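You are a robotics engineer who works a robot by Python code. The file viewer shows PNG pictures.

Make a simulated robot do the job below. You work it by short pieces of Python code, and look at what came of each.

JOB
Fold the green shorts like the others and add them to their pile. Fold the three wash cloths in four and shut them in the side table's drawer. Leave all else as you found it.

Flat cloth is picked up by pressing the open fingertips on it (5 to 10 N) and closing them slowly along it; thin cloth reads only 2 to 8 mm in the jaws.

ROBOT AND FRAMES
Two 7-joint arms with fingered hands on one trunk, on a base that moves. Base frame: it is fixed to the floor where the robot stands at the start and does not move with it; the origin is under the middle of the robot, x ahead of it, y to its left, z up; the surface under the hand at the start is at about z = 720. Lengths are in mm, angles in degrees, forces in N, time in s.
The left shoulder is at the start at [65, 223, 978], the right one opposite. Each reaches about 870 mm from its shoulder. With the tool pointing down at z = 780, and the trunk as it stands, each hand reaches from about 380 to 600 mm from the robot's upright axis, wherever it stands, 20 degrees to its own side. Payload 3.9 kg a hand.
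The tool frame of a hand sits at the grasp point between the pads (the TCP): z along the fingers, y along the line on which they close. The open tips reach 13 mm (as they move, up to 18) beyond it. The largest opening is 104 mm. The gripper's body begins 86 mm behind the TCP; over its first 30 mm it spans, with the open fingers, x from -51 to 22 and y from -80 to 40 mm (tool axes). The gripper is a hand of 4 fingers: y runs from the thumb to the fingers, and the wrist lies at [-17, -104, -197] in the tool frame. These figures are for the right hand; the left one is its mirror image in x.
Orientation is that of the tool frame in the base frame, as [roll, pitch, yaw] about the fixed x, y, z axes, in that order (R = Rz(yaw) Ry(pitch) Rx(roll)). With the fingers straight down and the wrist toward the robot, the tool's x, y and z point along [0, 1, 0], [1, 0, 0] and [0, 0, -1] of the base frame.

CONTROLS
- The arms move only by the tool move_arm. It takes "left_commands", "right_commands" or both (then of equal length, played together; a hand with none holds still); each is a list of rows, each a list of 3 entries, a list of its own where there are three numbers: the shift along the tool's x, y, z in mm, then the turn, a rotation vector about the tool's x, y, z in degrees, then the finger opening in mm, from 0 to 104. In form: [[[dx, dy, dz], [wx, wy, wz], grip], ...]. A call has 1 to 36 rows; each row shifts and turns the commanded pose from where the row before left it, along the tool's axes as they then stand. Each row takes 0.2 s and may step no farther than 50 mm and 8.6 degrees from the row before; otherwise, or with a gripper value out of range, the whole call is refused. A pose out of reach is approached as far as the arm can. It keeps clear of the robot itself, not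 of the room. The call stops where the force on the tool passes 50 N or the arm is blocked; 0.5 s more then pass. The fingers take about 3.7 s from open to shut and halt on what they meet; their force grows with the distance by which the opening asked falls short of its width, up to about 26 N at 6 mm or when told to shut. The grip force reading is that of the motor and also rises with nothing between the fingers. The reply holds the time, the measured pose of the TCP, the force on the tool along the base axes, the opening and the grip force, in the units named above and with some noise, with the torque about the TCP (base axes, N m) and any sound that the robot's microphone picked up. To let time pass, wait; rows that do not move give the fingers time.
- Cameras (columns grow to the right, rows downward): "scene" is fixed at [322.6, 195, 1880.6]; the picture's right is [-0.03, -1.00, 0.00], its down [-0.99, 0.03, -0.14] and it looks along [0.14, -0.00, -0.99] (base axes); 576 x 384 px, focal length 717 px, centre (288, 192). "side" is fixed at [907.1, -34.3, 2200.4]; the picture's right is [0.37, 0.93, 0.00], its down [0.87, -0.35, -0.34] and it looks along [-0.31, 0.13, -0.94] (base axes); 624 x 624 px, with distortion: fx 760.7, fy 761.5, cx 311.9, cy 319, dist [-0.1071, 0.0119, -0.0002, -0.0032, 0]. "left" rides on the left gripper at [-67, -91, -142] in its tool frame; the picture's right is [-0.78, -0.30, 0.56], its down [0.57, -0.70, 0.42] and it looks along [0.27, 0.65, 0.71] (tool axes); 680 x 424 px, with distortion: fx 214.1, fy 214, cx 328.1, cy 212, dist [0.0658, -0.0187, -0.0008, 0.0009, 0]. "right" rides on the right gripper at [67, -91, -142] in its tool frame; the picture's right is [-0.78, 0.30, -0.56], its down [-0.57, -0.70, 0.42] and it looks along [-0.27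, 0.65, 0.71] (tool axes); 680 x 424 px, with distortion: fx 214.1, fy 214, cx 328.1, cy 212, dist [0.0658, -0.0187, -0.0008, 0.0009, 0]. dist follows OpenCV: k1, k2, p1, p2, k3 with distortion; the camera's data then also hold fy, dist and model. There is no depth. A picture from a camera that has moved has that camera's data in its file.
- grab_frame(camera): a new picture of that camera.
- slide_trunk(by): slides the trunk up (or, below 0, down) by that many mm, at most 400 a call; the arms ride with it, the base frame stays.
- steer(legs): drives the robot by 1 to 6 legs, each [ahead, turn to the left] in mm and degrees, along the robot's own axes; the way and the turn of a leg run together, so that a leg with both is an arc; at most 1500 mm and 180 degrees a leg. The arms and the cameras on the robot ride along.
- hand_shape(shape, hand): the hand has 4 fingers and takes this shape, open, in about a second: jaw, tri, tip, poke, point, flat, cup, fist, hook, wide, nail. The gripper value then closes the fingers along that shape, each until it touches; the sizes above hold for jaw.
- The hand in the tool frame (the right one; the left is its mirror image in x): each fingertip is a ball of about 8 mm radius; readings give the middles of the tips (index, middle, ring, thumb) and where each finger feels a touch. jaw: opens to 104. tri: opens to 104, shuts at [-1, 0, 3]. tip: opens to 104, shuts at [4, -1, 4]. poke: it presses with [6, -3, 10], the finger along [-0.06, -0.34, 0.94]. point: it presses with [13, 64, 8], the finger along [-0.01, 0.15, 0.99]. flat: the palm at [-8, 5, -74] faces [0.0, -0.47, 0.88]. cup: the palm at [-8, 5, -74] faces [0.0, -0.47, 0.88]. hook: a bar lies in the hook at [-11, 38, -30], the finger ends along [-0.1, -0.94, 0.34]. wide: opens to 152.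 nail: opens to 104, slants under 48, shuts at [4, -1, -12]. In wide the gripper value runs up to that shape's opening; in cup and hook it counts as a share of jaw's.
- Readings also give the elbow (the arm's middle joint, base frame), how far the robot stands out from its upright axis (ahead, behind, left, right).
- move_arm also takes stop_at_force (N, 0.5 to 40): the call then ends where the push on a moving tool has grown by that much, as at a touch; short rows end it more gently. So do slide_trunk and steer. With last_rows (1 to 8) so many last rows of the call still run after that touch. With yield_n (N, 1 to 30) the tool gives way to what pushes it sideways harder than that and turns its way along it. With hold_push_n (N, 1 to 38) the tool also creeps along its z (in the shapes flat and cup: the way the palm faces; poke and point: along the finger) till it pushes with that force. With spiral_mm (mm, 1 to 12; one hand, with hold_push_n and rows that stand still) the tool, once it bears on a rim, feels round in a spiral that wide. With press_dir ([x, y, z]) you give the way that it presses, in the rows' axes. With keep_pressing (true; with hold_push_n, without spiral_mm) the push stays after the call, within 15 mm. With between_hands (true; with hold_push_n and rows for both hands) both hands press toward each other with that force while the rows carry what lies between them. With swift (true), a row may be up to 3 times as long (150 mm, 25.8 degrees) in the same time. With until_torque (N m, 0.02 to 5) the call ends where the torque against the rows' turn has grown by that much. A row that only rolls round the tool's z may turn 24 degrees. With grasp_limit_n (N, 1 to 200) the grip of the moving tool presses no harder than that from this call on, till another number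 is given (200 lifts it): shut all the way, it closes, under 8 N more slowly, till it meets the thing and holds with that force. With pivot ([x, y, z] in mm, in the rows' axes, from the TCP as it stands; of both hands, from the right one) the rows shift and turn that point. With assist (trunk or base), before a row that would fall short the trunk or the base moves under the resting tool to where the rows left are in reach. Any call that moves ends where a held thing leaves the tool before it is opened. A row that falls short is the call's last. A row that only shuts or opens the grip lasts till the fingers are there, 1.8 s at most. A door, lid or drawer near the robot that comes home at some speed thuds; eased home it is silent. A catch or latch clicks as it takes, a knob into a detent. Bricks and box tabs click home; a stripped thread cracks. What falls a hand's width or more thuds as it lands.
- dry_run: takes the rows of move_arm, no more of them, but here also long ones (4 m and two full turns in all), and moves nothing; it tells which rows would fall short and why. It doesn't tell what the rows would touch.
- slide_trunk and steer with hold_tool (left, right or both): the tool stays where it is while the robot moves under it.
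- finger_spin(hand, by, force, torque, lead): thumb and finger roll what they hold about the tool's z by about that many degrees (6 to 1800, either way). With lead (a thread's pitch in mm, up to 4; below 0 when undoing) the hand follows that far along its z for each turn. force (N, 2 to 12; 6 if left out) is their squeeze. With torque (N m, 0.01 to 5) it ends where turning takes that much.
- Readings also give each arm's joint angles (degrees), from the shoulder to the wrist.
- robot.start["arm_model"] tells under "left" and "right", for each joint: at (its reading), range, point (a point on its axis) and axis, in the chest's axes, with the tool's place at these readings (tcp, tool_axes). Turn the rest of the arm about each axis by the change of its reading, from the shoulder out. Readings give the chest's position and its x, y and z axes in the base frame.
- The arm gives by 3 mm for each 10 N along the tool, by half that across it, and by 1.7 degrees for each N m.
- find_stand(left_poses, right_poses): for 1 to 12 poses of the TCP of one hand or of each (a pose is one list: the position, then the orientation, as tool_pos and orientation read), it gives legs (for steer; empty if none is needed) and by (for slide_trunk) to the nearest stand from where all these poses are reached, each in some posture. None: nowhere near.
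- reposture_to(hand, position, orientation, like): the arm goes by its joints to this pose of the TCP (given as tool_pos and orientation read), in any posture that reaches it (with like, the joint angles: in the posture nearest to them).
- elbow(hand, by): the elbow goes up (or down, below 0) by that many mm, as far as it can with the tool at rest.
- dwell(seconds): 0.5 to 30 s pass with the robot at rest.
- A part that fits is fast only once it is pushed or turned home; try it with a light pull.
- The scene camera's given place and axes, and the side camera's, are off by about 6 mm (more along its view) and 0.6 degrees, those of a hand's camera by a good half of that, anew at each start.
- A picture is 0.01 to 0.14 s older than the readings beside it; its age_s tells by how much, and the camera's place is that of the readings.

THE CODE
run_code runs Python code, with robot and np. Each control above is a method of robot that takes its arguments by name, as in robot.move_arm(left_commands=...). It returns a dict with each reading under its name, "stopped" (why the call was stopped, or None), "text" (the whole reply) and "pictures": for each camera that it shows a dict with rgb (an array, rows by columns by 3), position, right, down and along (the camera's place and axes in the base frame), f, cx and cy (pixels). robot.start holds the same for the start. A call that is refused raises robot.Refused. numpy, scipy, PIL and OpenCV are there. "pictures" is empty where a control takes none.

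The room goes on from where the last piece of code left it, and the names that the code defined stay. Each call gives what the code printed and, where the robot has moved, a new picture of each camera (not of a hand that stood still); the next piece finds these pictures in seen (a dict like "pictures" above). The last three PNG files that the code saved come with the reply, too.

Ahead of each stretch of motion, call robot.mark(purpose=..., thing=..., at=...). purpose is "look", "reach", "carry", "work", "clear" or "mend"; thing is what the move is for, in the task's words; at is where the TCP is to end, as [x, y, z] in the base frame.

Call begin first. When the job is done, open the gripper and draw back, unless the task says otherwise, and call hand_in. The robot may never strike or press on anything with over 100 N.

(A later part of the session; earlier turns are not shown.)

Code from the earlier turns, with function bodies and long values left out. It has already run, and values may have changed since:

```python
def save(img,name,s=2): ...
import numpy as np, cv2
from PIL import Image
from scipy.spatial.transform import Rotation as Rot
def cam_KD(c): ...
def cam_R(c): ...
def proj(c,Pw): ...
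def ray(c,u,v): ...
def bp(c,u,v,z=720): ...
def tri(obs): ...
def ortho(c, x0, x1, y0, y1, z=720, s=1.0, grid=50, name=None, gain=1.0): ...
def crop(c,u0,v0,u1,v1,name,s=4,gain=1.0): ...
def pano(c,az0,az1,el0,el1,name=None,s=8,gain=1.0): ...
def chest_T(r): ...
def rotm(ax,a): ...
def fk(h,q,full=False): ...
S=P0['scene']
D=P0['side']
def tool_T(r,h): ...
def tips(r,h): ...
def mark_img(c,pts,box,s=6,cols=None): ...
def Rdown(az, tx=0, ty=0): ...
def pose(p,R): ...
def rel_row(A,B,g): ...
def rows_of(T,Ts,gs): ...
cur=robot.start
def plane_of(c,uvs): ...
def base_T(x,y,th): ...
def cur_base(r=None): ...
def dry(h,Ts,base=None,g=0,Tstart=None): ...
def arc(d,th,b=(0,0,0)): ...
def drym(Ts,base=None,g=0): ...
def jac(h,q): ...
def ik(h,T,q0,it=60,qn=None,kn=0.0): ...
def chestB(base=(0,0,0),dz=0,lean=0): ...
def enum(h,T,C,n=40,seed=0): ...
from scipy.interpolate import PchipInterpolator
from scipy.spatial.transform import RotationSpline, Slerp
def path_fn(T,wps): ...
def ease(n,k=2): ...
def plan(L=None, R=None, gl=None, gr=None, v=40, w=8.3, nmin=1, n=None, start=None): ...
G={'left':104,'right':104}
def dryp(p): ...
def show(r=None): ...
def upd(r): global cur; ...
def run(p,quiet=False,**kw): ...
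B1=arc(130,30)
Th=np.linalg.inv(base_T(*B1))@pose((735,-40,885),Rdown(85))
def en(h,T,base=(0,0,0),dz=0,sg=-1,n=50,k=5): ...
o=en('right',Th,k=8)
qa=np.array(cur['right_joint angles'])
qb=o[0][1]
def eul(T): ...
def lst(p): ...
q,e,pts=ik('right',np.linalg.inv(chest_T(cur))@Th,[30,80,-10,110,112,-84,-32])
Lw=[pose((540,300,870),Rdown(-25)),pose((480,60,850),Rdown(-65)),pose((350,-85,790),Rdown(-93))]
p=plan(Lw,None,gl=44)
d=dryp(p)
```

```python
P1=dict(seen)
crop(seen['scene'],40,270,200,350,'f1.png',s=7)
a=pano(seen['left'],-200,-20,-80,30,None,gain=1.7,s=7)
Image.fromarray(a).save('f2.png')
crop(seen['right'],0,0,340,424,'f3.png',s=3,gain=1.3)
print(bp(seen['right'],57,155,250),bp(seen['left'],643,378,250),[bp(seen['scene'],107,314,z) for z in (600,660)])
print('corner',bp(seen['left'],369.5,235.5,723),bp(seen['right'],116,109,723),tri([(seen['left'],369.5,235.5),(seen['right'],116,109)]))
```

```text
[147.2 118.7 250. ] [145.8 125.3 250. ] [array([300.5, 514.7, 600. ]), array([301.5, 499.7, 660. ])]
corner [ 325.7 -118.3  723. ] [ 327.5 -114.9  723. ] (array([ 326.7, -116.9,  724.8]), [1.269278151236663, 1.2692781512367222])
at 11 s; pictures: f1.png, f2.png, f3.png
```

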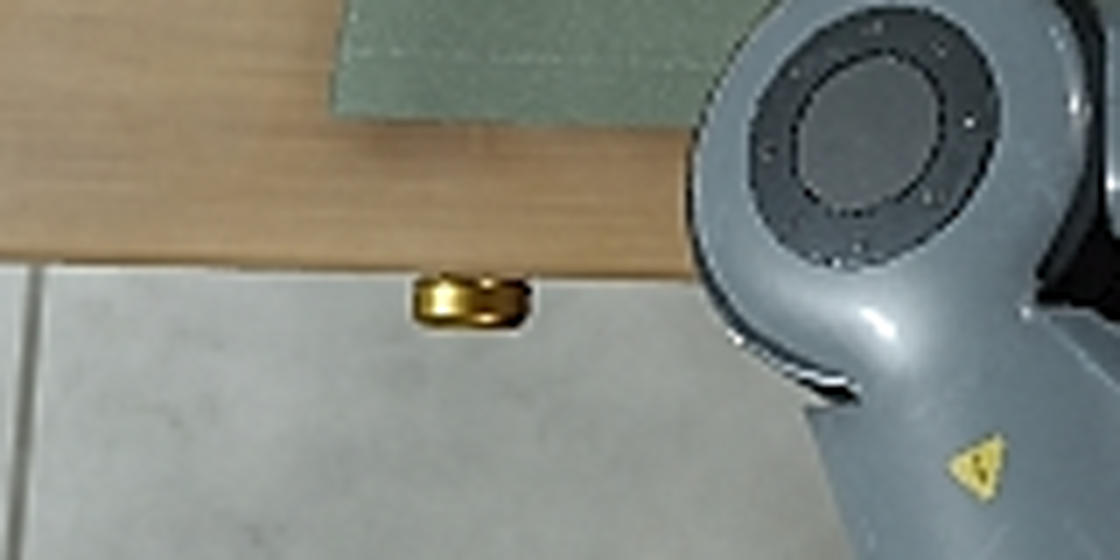

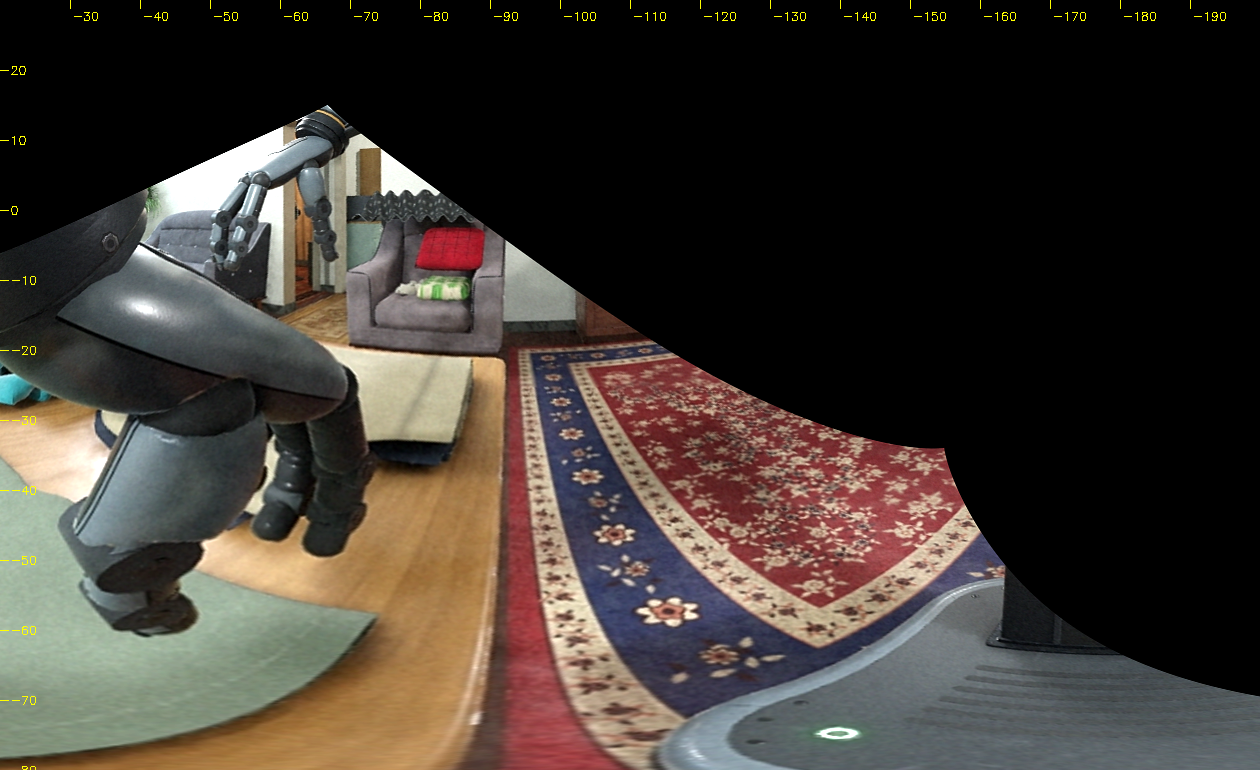

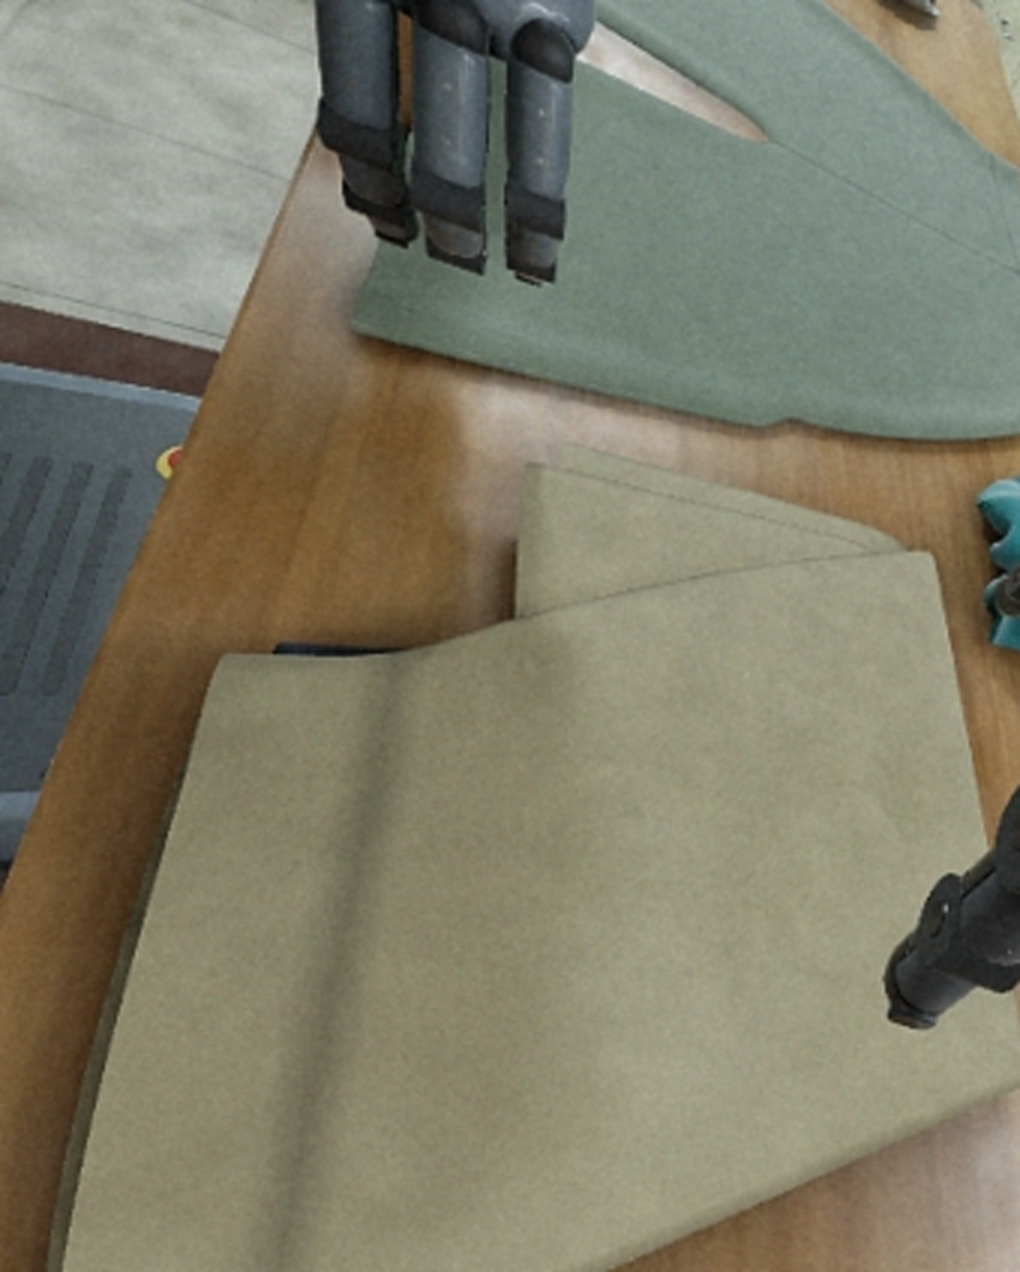

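```python
robot.mark(purpose='reach',thing='green shorts, hem corner',at=[350,-91,737])
p=plan([pose((350,-91,748),Rdown(-78))],None,gl=44,v=20)
run(p,quiet=True)
r=run({'left_commands':[[[0,0,0],[0,0,0],44]]*5},hold_push_n=6);print(r['text'])
```

```text
t 13.5 stopped None base [2.3, -0.9, 0.1] chest z 982.6
l [349.3, -91.3, 735.1] az -78 z [-0.0, 0.0, -1.0] F [0.1, -0.1, 0.1] open 44.3 gf 0.0 q [49, 35, -64, 134, 50, -72, 21] el [307, 333, 837]
r [492.4, -368.6, 885.4] az 55 z [0.0, 0.0, -1.0] F [0.4, 0.3, 0.0] open 103.8 gf 0.1 q [2, 91, 15, 107, 119, -75, -35] el [102, -512, 994]
   left_mean force : [0.11, -0.12, 0.06]
   right_mean force : [0.37, 0.29, -0.09]
   left joints allow a turn about the tool's z of : [210.0, -70.0]
time_s: 13.5
left_tool_pos: [349.3, -91.3, 735.1]
left_orientation: [-179.9, 0.2, 12.0]
left_wrist_force: [0.1, -0.1, 0.1]
left_mean force: [0.11, -0.12, 0.06]
left_torque: [0.03, 0.0, 0.0]
left_opening: 44.3
left_grip_force: 0.0
left_shape: jaw
left_fingertips: [[-9.3, 30.1, 3.8], [11.6, 29.3, 3.6], [32.4, 29.4, -0.2], [0.0, -31.2, 2.7]]
left_joint angles: [48.8, 35.0, -64.1, 134.1, 50.1, -72.2, 20.8]
left_elbow: [307.0, 333.0, 837.1]
right_tool_pos: [492.4, -368.6, 885.4]
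right_orientation: [179.8, 0.0, 144.7]
right_wrist_force: [0.4, 0.3, 0.0]
right_mean force: [0.37, 0.29, -0.09]
right_torque: [-0.03, 0.05, 0.01]
right_opening: 103.8
right_grip_force: 0.1
right_shape: jaw
right_fingertips: [[11.9, 59.5, 3.4], [-10.4, 60.0, 3.9], [-35.1, 59.9, 0.0], [0.2, -59.6, 0.8]]
right_joint angles: [2.1, 90.9, 15.3, 107.4, 118.6, -75.1, -35.2]
right_elbow: [102.0, -512.0, 993.9]
left joints allow a turn about the tool's z of: [210.0, -70.0]
trunk travel left (down, up): [-430.0, 510.0]
robot x, y, heading: [2.3, -0.9, 0.1]
stands out: [570.0, 240.0, 410.0, 550.0]
chest position: [0.2, 18.9, 982.6]
chest axes: [[1.0, 0.0, -0.0002], [0.0, 0.9998, -0.0192], [0.0002, 0.0192, 0.9998]]
at 14 s; pictures: scene, left, side
```

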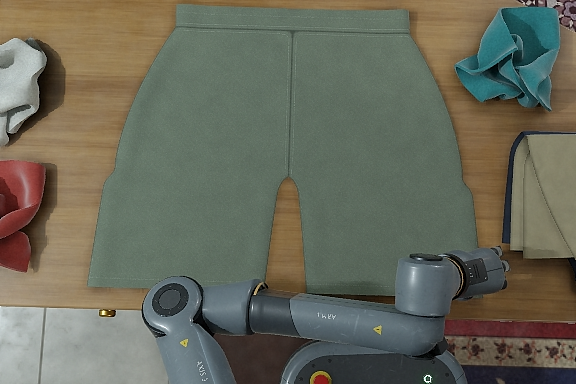

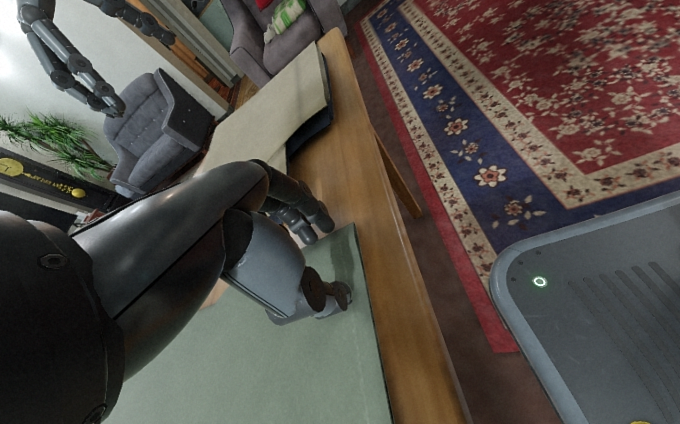

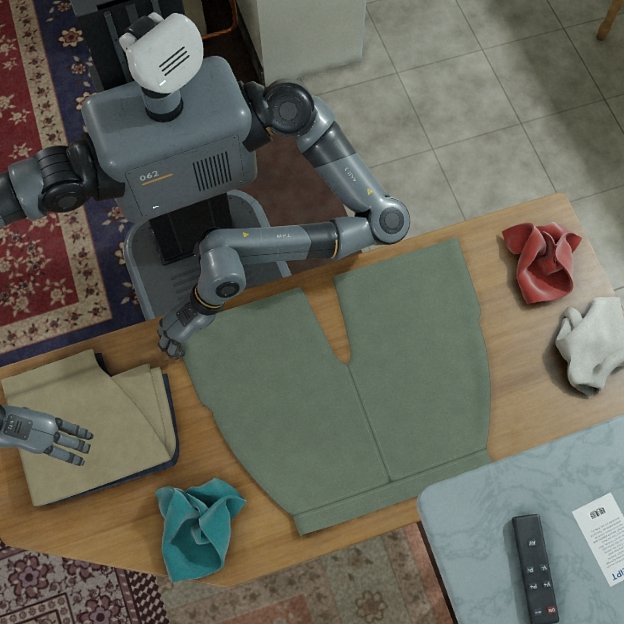

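```python
robot.mark(purpose='work',thing='green shorts, pinch the hem corner',at=[347,-79,730])
r=run({'left_commands':[[[0,0,0],[0,0,0],44]]*5},hold_push_n=7)
if cur['left_wrist_force'][2]>4:
    rows=[[[0,-1.3,0],[0,0,0],max(0,44-4.9*(i+1))] for i in range(9)]+[[[0,0,0],[0,0,0],0]]*3
    r=run({'left_commands':rows},hold_push_n=7);print(r['left_fingertips'])
```

```text
t 15.0 stopped None base [2.3, -0.9, 0.1] chest z 982.6
l [349.5, -91.4, 731.9] az -78 z [0.0, 0.0, -1.0] F [0.4, 0.1, 8.7] open 43.8 gf 0.1 q [49, 35, -64, 134, 49, -72, 21] el [307, 333, 836]
r [491.9, -368.5, 885.6] az 55 z [0.0, 0.0, -1.0] F [0.3, 0.4, -0.1] open 103.8 gf 0.0 q [2, 91, 15, 107, 119, -75, -35] el [102, -512, 994]
   left_mean force : [-0.04, 0.18, 5.56]
   right_mean force : [0.39, 0.3, -0.07]
   left joints allow a turn about the tool's z of : [210.0, -70.0]
t 17.9 stopped None base [2.3, -0.9, 0.1] chest z 982.6
l [347.3, -80.7, 732.0] az -78 z [-0.0, -0.01, -1.0] F [1.1, -1.5, 8.9] open 8.3 gf 25.7 q [47, 37, -64, 136, 50, -71, 20] el [300, 345, 836]
r [492.1, -368.5, 885.7] az 55 z [0.0, 0.0, -1.0] F [0.3, 0.1, -0.3] open 103.8 gf 0.1 q [2, 91, 15, 107, 119, -75, -35] el [102, -512, 994]
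   left_mean force : [1.17, -1.58, 8.01]
   right_mean force : [0.24, 0.17, -0.3]
   left joints allow a turn about the tool's z of : [210.0, -70.0]
[[-8.0, 13.1, 3.5], [10.7, 13.3, 4.2], [29.6, 8.1, 0.9], [-0.9, -0.7, -0.7]]
at 18 s; pictures: scene, left, side
```

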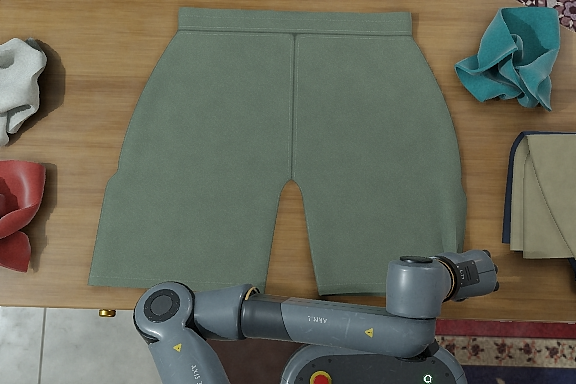

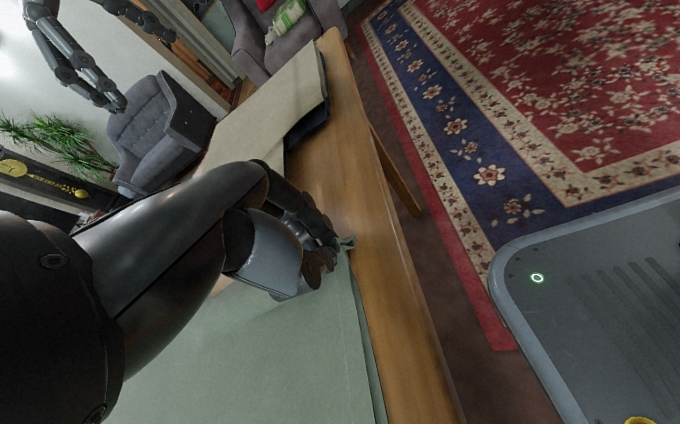

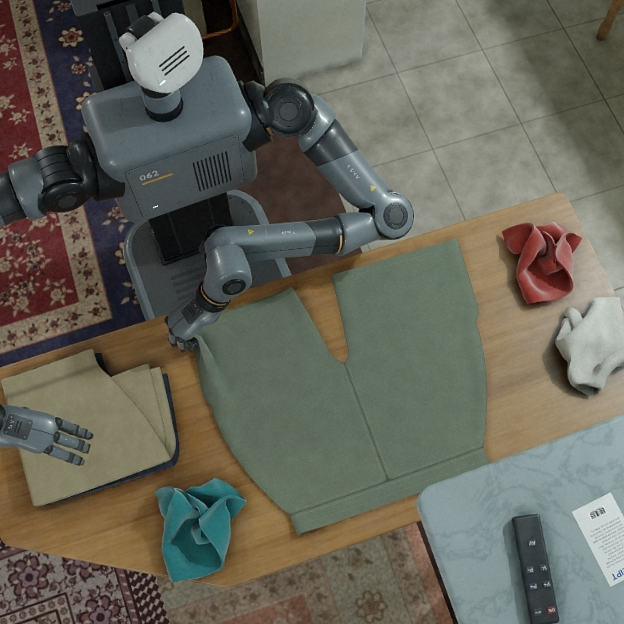

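```python
robot.mark(purpose='work',thing='green shorts, fold leg on leg',at=[360,-72,800])
p=plan([pose((360,-72,800),Rdown(-85))],None,gl=0,v=18);print(dryp(p))
r=run(p);print(r['left_fingertips'])
crop(robot.grab_frame(camera='left')['pictures']['left'],220,140,480,400,'g1.png',s=3,gain=1.6)
```

```text
(6, 'every row is in reach')
t 19.6 stopped None base [2.3, -0.9, 0.1] chest z 982.5
l [359.8, -70.7, 796.9] az -85 z [-0.0, 0.0, -1.0] F [0.3, 0.0, -0.4] open 4.2 gf 25.8 q [55, 39, -54, 136, 68, -75, 13] el [324, 345, 875]
r [492.4, -368.5, 885.5] az 55 z [0.0, 0.0, -1.0] F [0.0, -0.1, -0.4] open 103.8 gf 0.1 q [2, 91, 15, 107, 119, -75, -35] el [102, -512, 994]
   left joints allow a turn about the tool's z of : [200.0, -130.0]
[[-7.7, 11.5, 3.9], [10.9, 12.3, 5.3], [30.0, 4.9, -0.6], [-1.4, -1.0, 1.0]]
at 20 s; pictures: scene, left, side, g1.png
```

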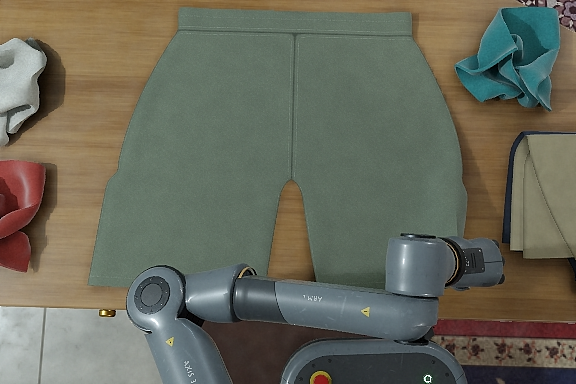

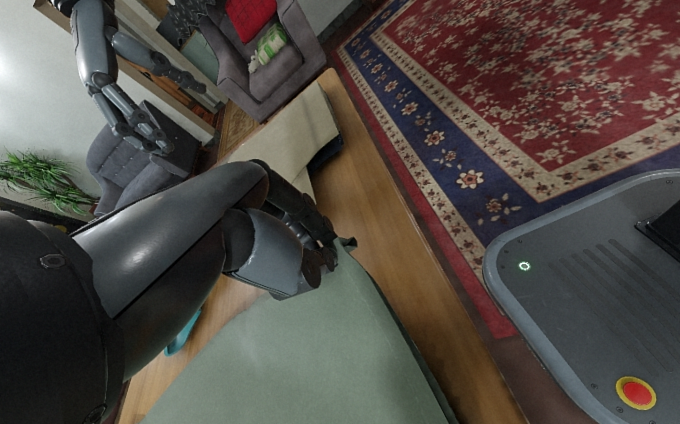

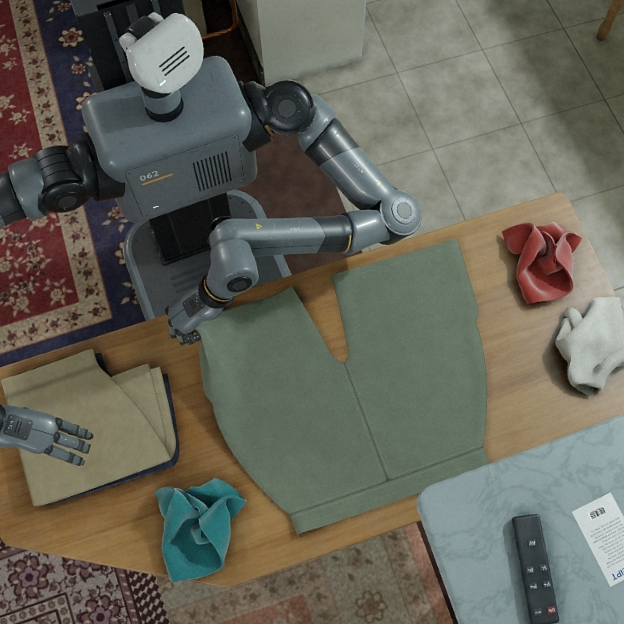

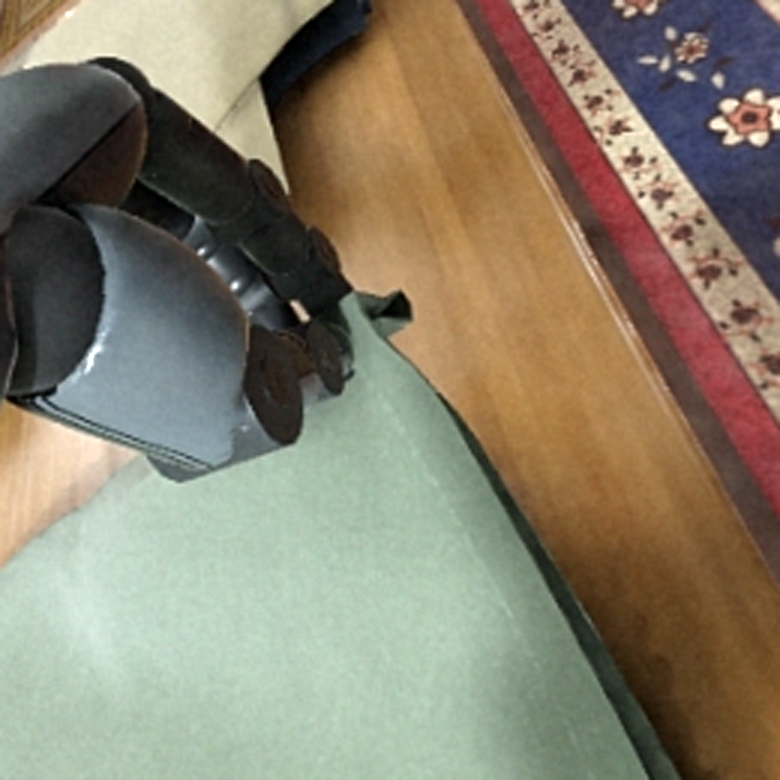

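```python
robot.mark(purpose='work',thing='green shorts, fold leg on leg',at=[471,152,797])
upd(robot.steer(legs=[[130,30]]));show()
```

```text
t 22.2 stopped None base [120.0, 34.7, 30.4] chest z 983.3
l [473.0, 150.1, 795.7] az -55 z [-0.0, 0.0, -1.0] F [0.2, 0.0, -0.2] open 3.8 gf 26.1 q [52, 42, -52, 140, 68, -74, 13] el [215, 502, 874]
r [736.9, -41.5, 883.7] az 85 z [-0.0, -0.01, -1.0] F [0.1, 0.1, -0.4] open 103.8 gf 0.0 q [-1, 91, 21, 112, 117, -76, -32] el [463, -363, 995]
at 22 s; pictures: scene, right, left, side
```

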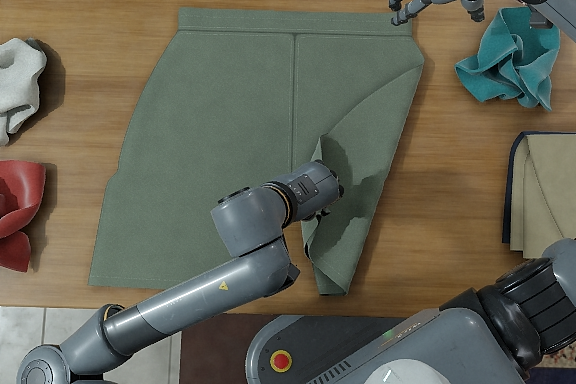

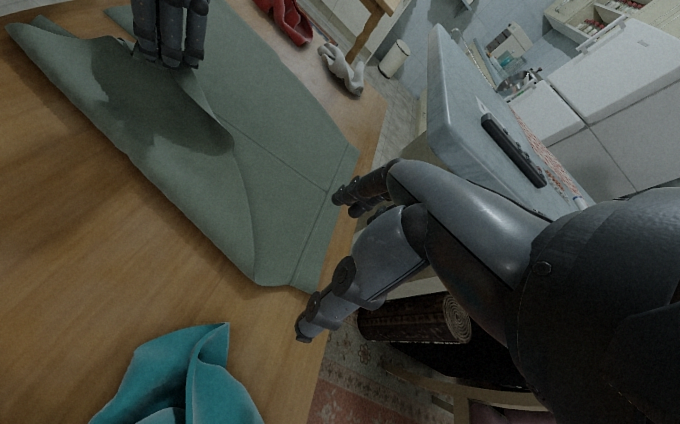

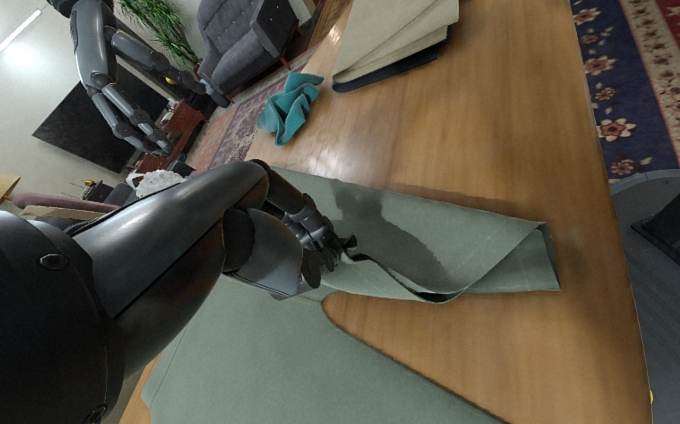

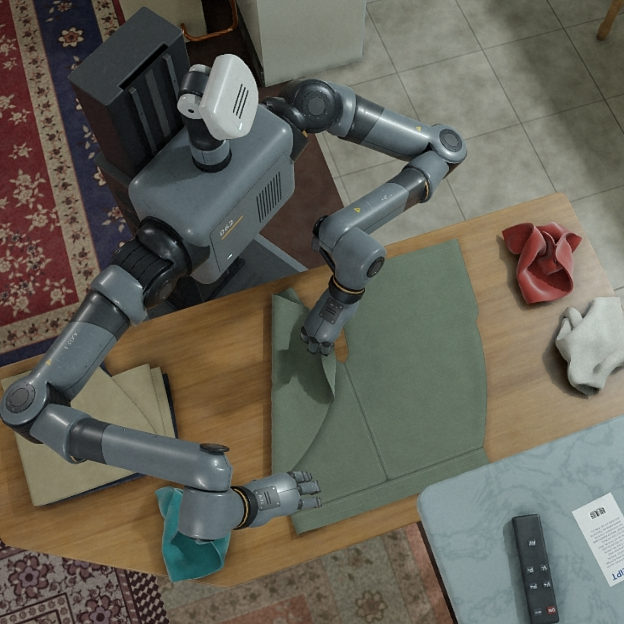

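```python
P2=dict(seen)
a=ortho(seen['right'],680,880,-120,120,z=722,s=3,grid=20,gain=1.8)
b=ortho(seen['side'],680,880,-120,120,z=722,s=3,grid=20)
Image.fromarray(np.hstack([a,b])).save('h1.png')
print(bp(seen['right'],289,285,722),bp(seen['right'],328,192,722),bp(seen['right'],359.5,151,722),bp(seen['right'],349,143,722))
print(bp(seen['scene'],412,36,722),bp(seen['scene'],295.5,34,722),bp(seen['scene'],180,7.5,722),bp(seen['scene'],179,30,722),bp(seen['scene'],88.5,285,722))
print(bp(seen['side'],290,516,722),bp(seen['side'],386.5,480,722),bp(seen['side'],457.5,239.5,722))
print('counter',tri([(seen['right'],486,115),(seen['side'],524,516)]))
```

```text
[771.9 -21.5 722. ] [783.6 185.6 722. ] [833.1 385.4 722. ] [796.1 383.9 722. ]
[752.  -25.6 722. ] [760.7 170.8 722. ] [812.8 365.5 722. ] [772.9 367.4 722. ] [349.3 514.3 722. ]
[772.1 -24.4 722. ] [778.8 173.  722. ] [368.2 521.9 722. ]
counter (array([934.1, 322.1, 969.2]), [4.244338700343356, 4.244338700343546])
at 22 s; pictures: h1.png
```

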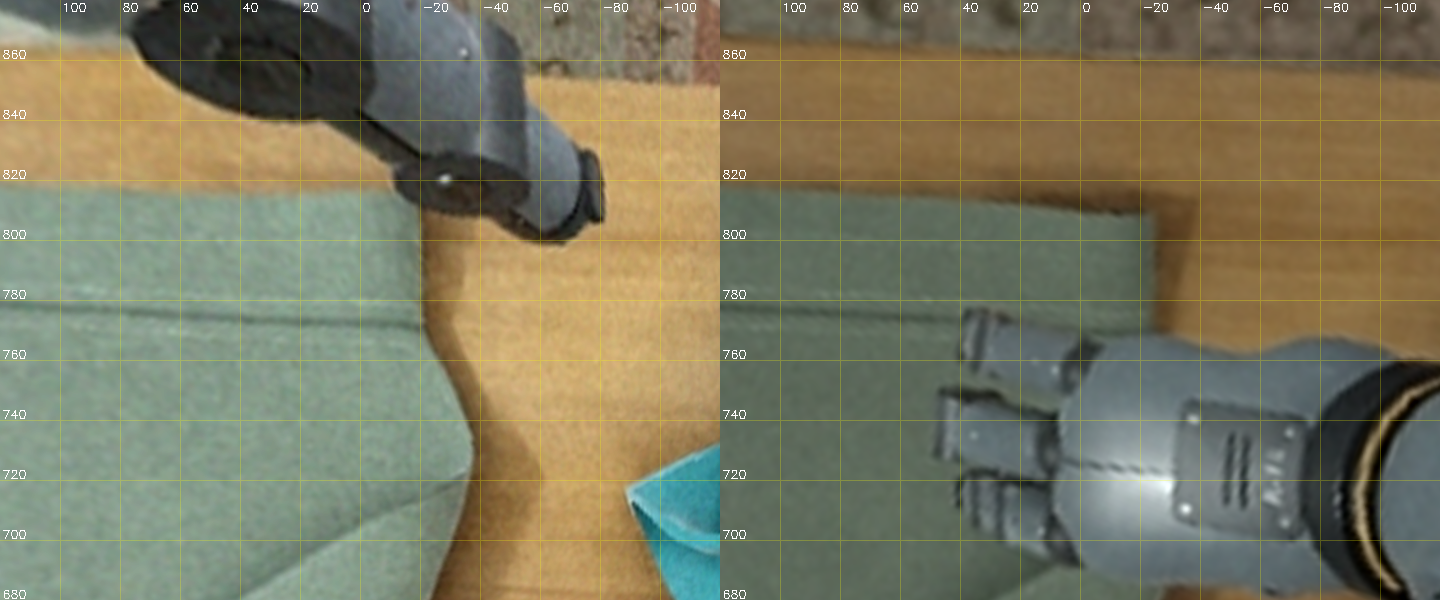

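```python
def still(g,n): return [[[0,0,0],[0,0,0],g]]*n
def pinch(hands,g0=44,F=7,shift=None,n0=6,step=4.9):
    shift=shift or {}
    r=run({h+'_commands':still(g0,n0) for h in hands},hold_push_n=F,quiet=True)
    k=0
    while min(cur[h+'_wrist_force'][2] for h in hands)<F*0.55 and k<3:
        r=run({h+'_commands':still(g0,3) for h in hands},hold_push_n=F,quiet=True);k+=1
    print('pressed',[(h,cur[h+'_tool_pos'],cur[h+'_wrist_force']) for h in hands])
    n=int(np.ceil(g0/step))
    r=run({h+'_commands':[[[0,shift.get(h,0)/n,0],[0,0,0],max(0,g0-step*(i+1))] for i in range(n)]+still(0,3) for h in hands},hold_push_n=F)
    for h in hands: print(h,r[h+'_fingertips'])
    return r
p=plan(None,[pose((778,0,790),Rdown(91)),pose((783,3,739),Rdown(92))],gr=lambda u:max(44,104-90*u),v=22,nmin=11);d=dryp(p);print(d)
if 'every' in d[1]:
    robot.mark(purpose='reach',thing='green shorts, waist corner',at=[783,3,733])
    run(p)
    robot.mark(purpose='work',thing='green shorts, pinch the waist corner',at=[783,17,732])
    pinch(['right'],shift={'right':15})
```

```text
(11, 'every row is in reach')
t 25.5 stopped None base [120.0, 34.7, 30.4] chest z 983.6
l [472.5, 150.6, 796.0] az -55 z [-0.0, -0.0, -1.0] F [0.0, 0.0, 0.0] open 3.8 gf 25.9 q [52, 42, -52, 140, 68, -74, 13] el [214, 502, 874]
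r [780.9, 3.5, 740.8] az 92 z [0.0, 0.0, -1.0] F [0.2, -0.2, -0.1] open 43.8 gf 0.0 q [20, 76, -13, 102, 104, -70, -44] el [507, -319, 924]
   right joints allow a turn about the tool's z of : [190.0, -140.0]
pressed [('right', [781.4, 4.2, 738.4], [-0.6, -0.1, 8.5])]
t 29.8 stopped None base [120.0, 34.7, 30.4] chest z 983.5
l [471.8, 150.6, 796.3] az -55 z [-0.0, -0.0, -1.0] F [0.0, -0.1, 0.0] open 3.8 gf 26.5 q [52, 42, -52, 140, 68, -74, 13] el [214, 502, 874]
r [781.0, 18.7, 738.3] az 92 z [0.01, 0.0, -1.0] F [-0.6, -2.2, 7.5] open 10.6 gf 26.0 q [22, 74, -15, 102, 102, -69, -42] el [513, -310, 918]
   left_mean force : [-0.04, -0.11, -0.03]
   right_mean force : [-0.65, -2.29, 7.9]
   right joints allow a turn about the tool's z of : [190.0, -140.0]
right [[8.2, 13.8, 4.2], [-10.9, 14.4, 3.3], [-29.9, 7.5, 1.7], [1.5, -4.6, 0.2]]
at 30 s; pictures: scene, right, side
```

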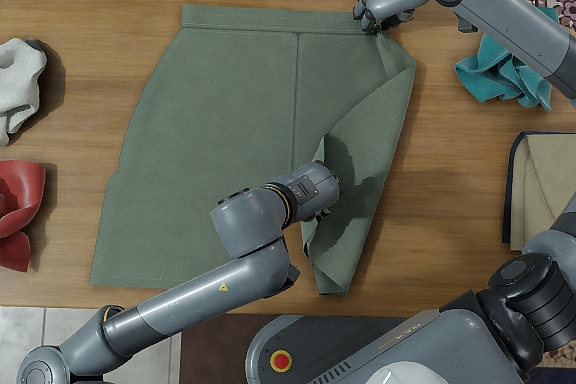

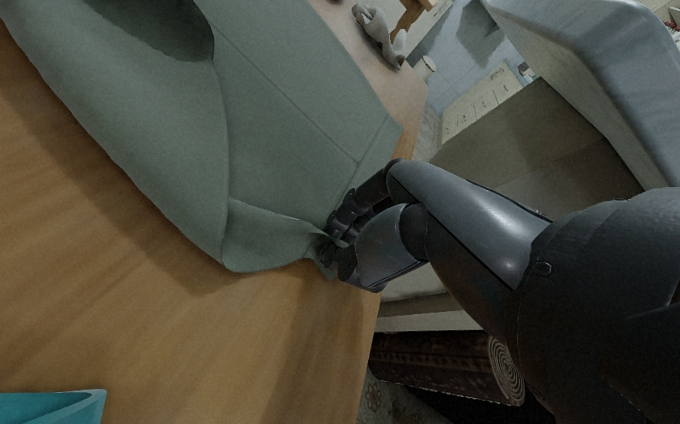

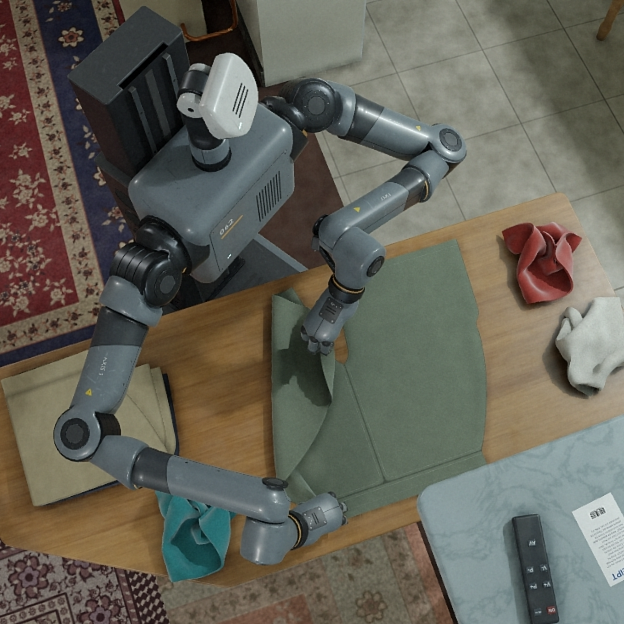

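```python
def hand_spheres(h,T,g=0):
    w=g/2+8
    s=[(8,w,3,10),(-11,w,4,10),(-32,w,0,10),(0,-w,2,10),(8,w*0.6+25,-35,13),(-13,w*0.6+27,-35,13),(-35,w*0.6+25,-38,13),(8,28,-75,16),(-35,28,-75,16),(0,-w*0.5-25,-40,16),(0,-45,-80,22),
       (-14,0,-100,38),(-14,-35,-115,38),(-17,-65,-145,44),(-17,-104,-197,62),(67,-91,-142,20)]
    s=np.array(s,float)
    if h=='left': s[:,0]*=-1
    return s[:,:3]@T[:3,:3].T+T[:3,3],s[:,3]
def counter_clear(h,T,g=0):
    c,r=hand_spheres(h,T,g)
    a=np.radians(-3.4);Rz=rotm([0,0,1],a);l=(c-np.array([823,170,0]))@Rz
    d=np.stack([np.maximum(-l[:,0],0),np.maximum(-l[:,1],0),np.maximum(np.maximum(910-l[:,2],l[:,2]-948),0)],1)
    return (np.linalg.norm(d,axis=1)-r).min()
def poses_of(h,p,T=None):
    T=tool_T(cur,h) if T is None else T;out=[]
    for r in p[h+'_commands']:
        T=T@pose(r[0],Rot.from_rotvec(r[1],degrees=True).as_matrix());out.append(T)
    return out
def hands_clear(A,B,ga=0,gb=0):
    c,r=hand_spheres('left',A,ga);d,s=hand_spheres('right',B,gb)
    return (np.linalg.norm(c[:,None]-d[None],axis=2)-r[:,None]-s[None]).min()
def RX(a): return rotm([1,0,0],np.radians(a))
def RY(a): return rotm([0,1,0],np.radians(a))
def RZ(a): return rotm([0,0,1],np.radians(a))
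def timed(T,wps):
    # wps: list of (u,pose)
    us=[0]+[w[0] for w in wps];Ts=[T]+[w[1] for w in wps]
    fp=PchipInterpolator(us,np.array([A[:3,3] for A in Ts]));fr=Slerp(us,Rot.from_matrix([A[:3,:3] for A in Ts]))
    return lambda u:pose(fp(np.clip(u,0,1)),fr(np.clip(u,0,1)).as_matrix())
fl=timed(tool_T(cur,'left'),[(0.22,pose((435,160,895),Rdown(-60))),(0.42,pose((400,215,962),RX(-8)@Rdown(-66))),(0.64,pose((387,330,925),RX(-16)@Rdown(-80))),(0.85,pose((383,430,830),RX(-22)@Rdown(-92))),(1,pose((383,468,765),RX(-25)@Rdown(-97)))])
fr_=timed(tool_T(cur,'right'),[(0.22,pose((779,60,805),RY(-4)@Rdown(84))),(0.42,pose((778,140,832),RY(-12)@Rdown(72))),(0.64,pose((783,225,815),RY(-14)@RX(-5)@Rdown(66))),(0.85,pose((791,295,778),RY(-12)@RX(-8)@Rdown(66))),(1,pose((795,320,755),RY(-10)@RX(-10)@Rdown(68)))])
p=plan(fl,fr_,gl=0,gr=0,v=22);print(dryp(p))
A=poses_of('left',p);B=poses_of('right',p)
print('counter',np.array([counter_clear('right',T) for T in B]))
print('dist',np.array([np.linalg.norm(a[:3,3]-b[:3,3]) for a,b in zip(A,B)]))
print(A[-1][:3,2])
```

```text
(34, 'every row is in reach')
counter [128.7 123.1 115.8 108.4 101.   91.8  82.8  74.1  64.7  53.8  42.   30.2  19.4  10.7   4.7   3.8   4.1   4.3   4.7   5.6   7.    8.6  11.1  14.8  15.2  15.8
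  17.1  18.9  20.7  22.8  25.1  27.7  26.6  25.8]
dist [342.9 345.9 349.6 353.4 357.1 361.1 365.3 369.8 375.3 381.8 388.7 395.4 401.3 405.6 408.2 410.7 413.4 416.  418.7 421.1 423.2 424.9 426.3 427.6 428.9 430.2
 431.4 432.5 433.5 434.4 435.5 436.5 437.4 437.9]
[-0.  -0.4 -0.9]
at 30 s; pictures: scene, side
```

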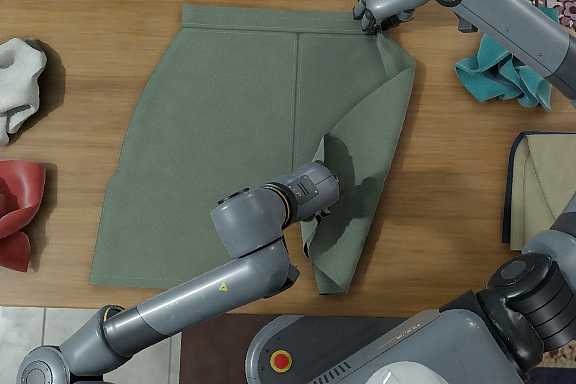

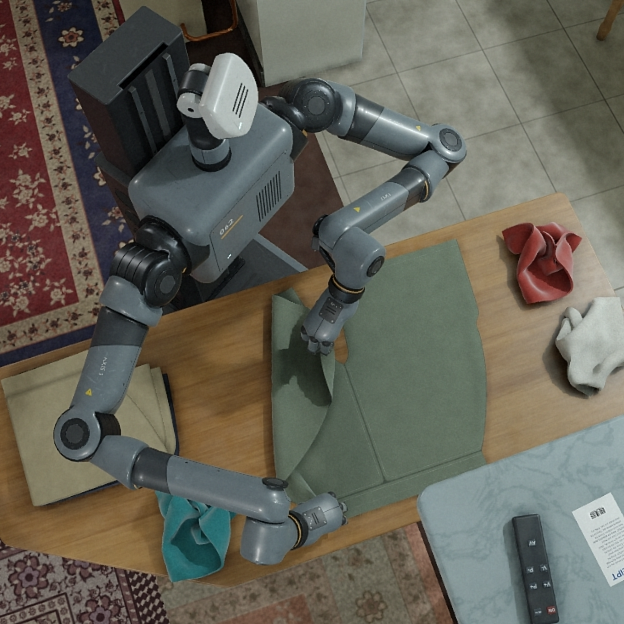

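```python
fr_=timed(tool_T(cur,'right'),[(0.22,pose((775,60,800),RY(-8)@Rdown(82))),(0.42,pose((768,138,818),RY(-18)@Rdown(69))),(0.64,pose((778,225,806),RY(-18)@RX(-5)@Rdown(64))),(0.85,pose((790,295,776),RY(-14)@RX(-8)@Rdown(65))),(1,pose((795,320,756),RY(-11)@RX(-10)@Rdown(67)))])
p=plan(fl,fr_,gl=0,gr=0,v=24);d=dryp(p);print(d)
B=poses_of('right',p);cc=min(counter_clear('right',T) for T in B);print(cc)
if 'every' in d[1] and cc>18:
    robot.mark(purpose='work',thing='green shorts, fold leg on leg',at=[383,468,765])
    run(p)
```

```text
(32, 'every row is in reach')
20.189386444753048
t 37.3 stopped None base [120.0, 34.7, 30.4] chest z 984.2
l [380.6, 468.7, 764.8] az -98 z [0.0, -0.42, -0.91] F [-0.1, -0.4, -0.4] open 3.8 gf 26.5 q [28, 64, -16, 98, 134, -107, -87] el [63, 538, 887]
r [793.3, 320.5, 751.0] az 66 z [0.19, -0.17, -0.97] F [-0.2, -0.6, -1.1] open 7.7 gf 25.8 q [61, 35, -50, 82, 46, -70, 12] el [580, -71, 895]
   left joints allow a turn about the tool's z of : [90.0, -130.0]
   right joints allow a turn about the tool's z of : [110.0, -50.0]
at 37 s; pictures: scene, right, left, side
```

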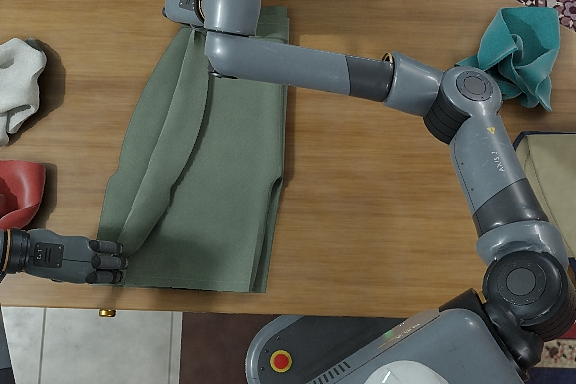

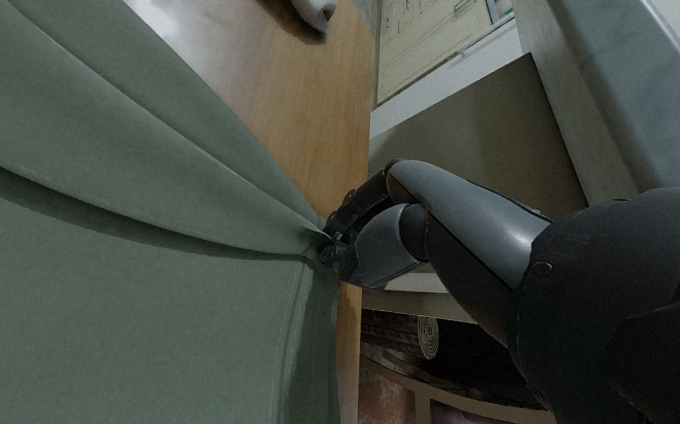

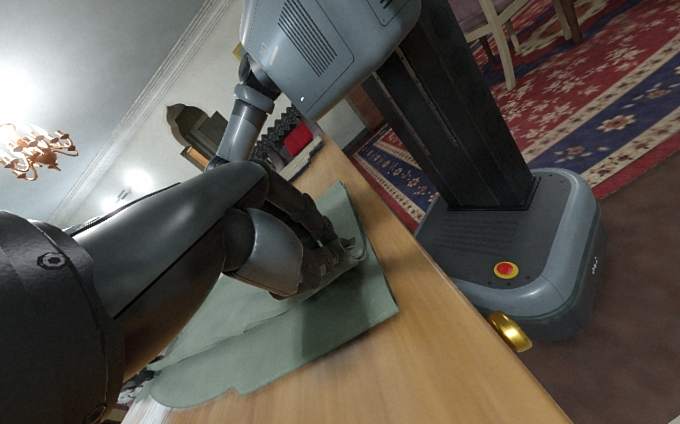

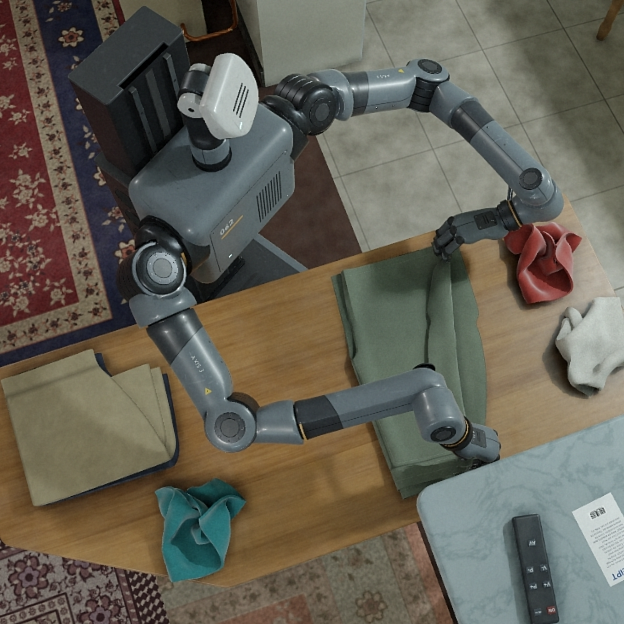

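```python
def fixcam(c,name):
    c=dict(c)
    if name=='scene': c['position']=np.array(c['position'])+[14,2,0]
    if name=='side': c['position']=np.array(c['position'])+[-5,-4,0]
    return c
def both(x0,x1,y0,y1,z=725,s=1.5,name='o.png',grid=50,P=None,gain=1.15):
    P=P or {k:robot.grab_frame(camera=k)['pictures'][k] for k in('scene','side')}
    ims=[ortho(fixcam(P[k],k),x0,x1,y0,y1,z,s,grid,gain=gain) for k in('scene','side')]
    Image.fromarray(np.hstack(ims)).save(name);return P
P3=dict(seen)
both(290,870,130,580,P=seen,s=1.6)
print('knob',tri([(seen['left'],510,331),(fixcam(seen['scene'],'scene'),107,313)]))
```

```text
knob (array([315.1, 509.1, 630.6]), [1.6646162369826467, 1.6646162369826298])
at 37 s; pictures: o.png
```

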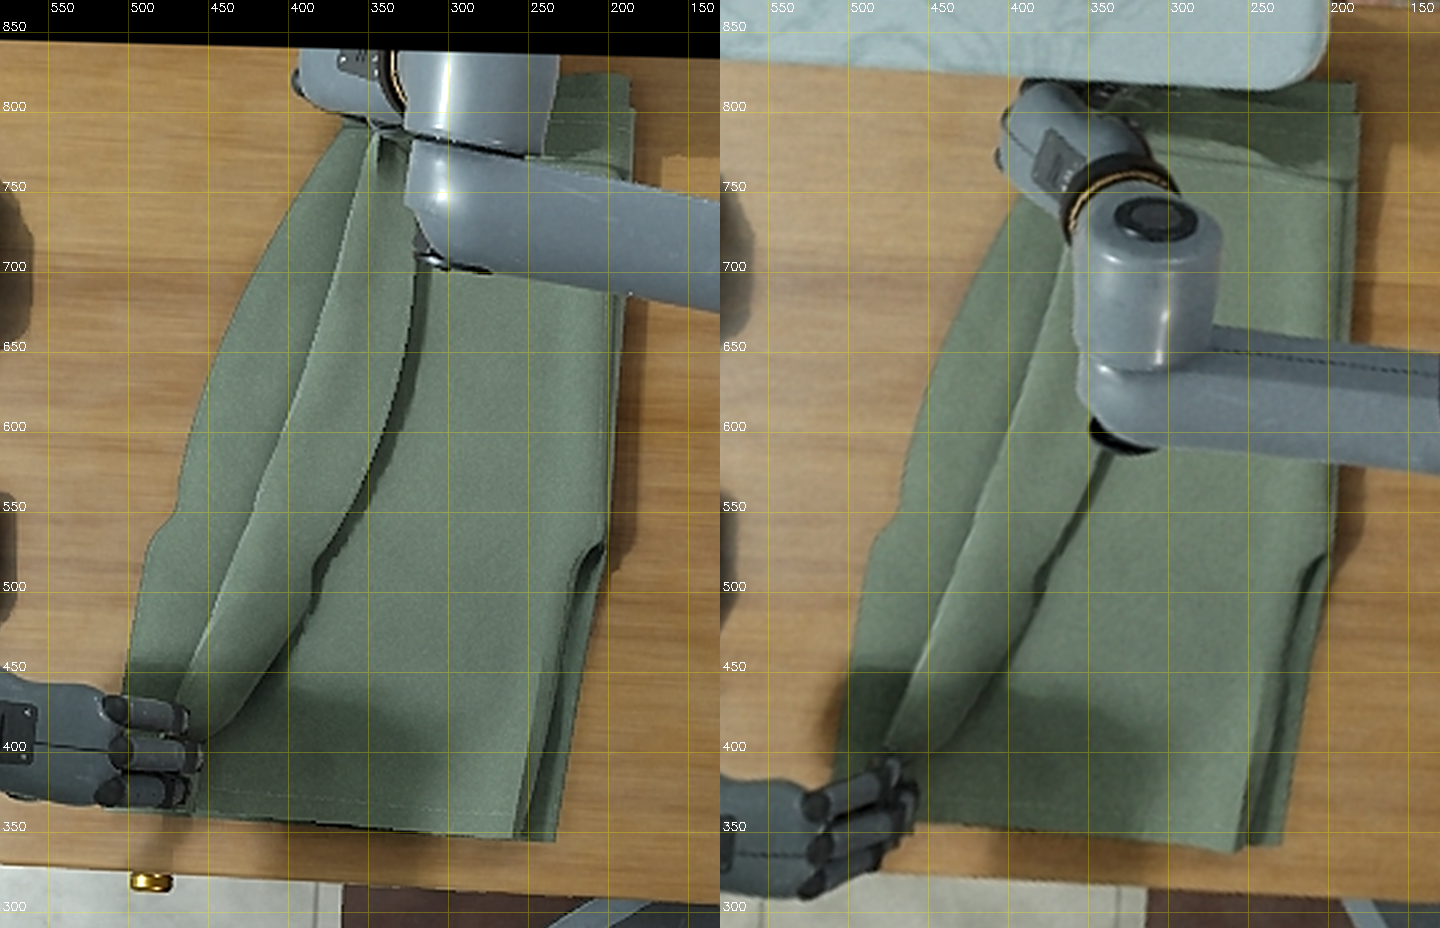

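```python
def shifted(h,d,R=None):
    T=tool_T(cur,h).copy();T[:3,3]+=d
    if R is not None: T[:3,:3]=R
    return T
robot.mark(purpose='work',thing='green shorts, lay the edge down',at=[382,470,750])
run(plan([shifted('left',[1,2,-14])],[shifted('right',[5,2,-4])],gl=0,gr=0,n=2),quiet=True)
robot.mark(purpose='clear',thing='green shorts',at=[382,490,800])
run({'left_commands':[[[0,0,0],[0,0,0],32]],'right_commands':[[[0,0,0],[0,0,0],32]]},quiet=True)
run(plan([shifted('left',[0,30,55])],[shifted('right',[-22,5,45])],gl=36,gr=36,v=18))
```

```text
t 41.9 stopped None base [120.0, 34.7, 30.4] chest z 984.2
l [381.9, 501.6, 806.6] az -98 z [-0.0, -0.42, -0.91] F [-0.2, -0.1, -0.4] open 35.0 gf 0.0 q [33, 65, -14, 91, 137, -113, -85] el [75, 544, 902]
r [777.1, 327.5, 792.9] az 66 z [0.19, -0.17, -0.97] F [0.2, -0.6, -1.1] open 35.8 gf 0.0 q [63, 35, -48, 86, 48, -76, 14] el [584, -66, 909]
   left joints allow a turn about the tool's z of : [80.0, -130.0]
   right joints allow a turn about the tool's z of : [110.0, -60.0]
at 42 s; pictures: scene, right, left, side
```

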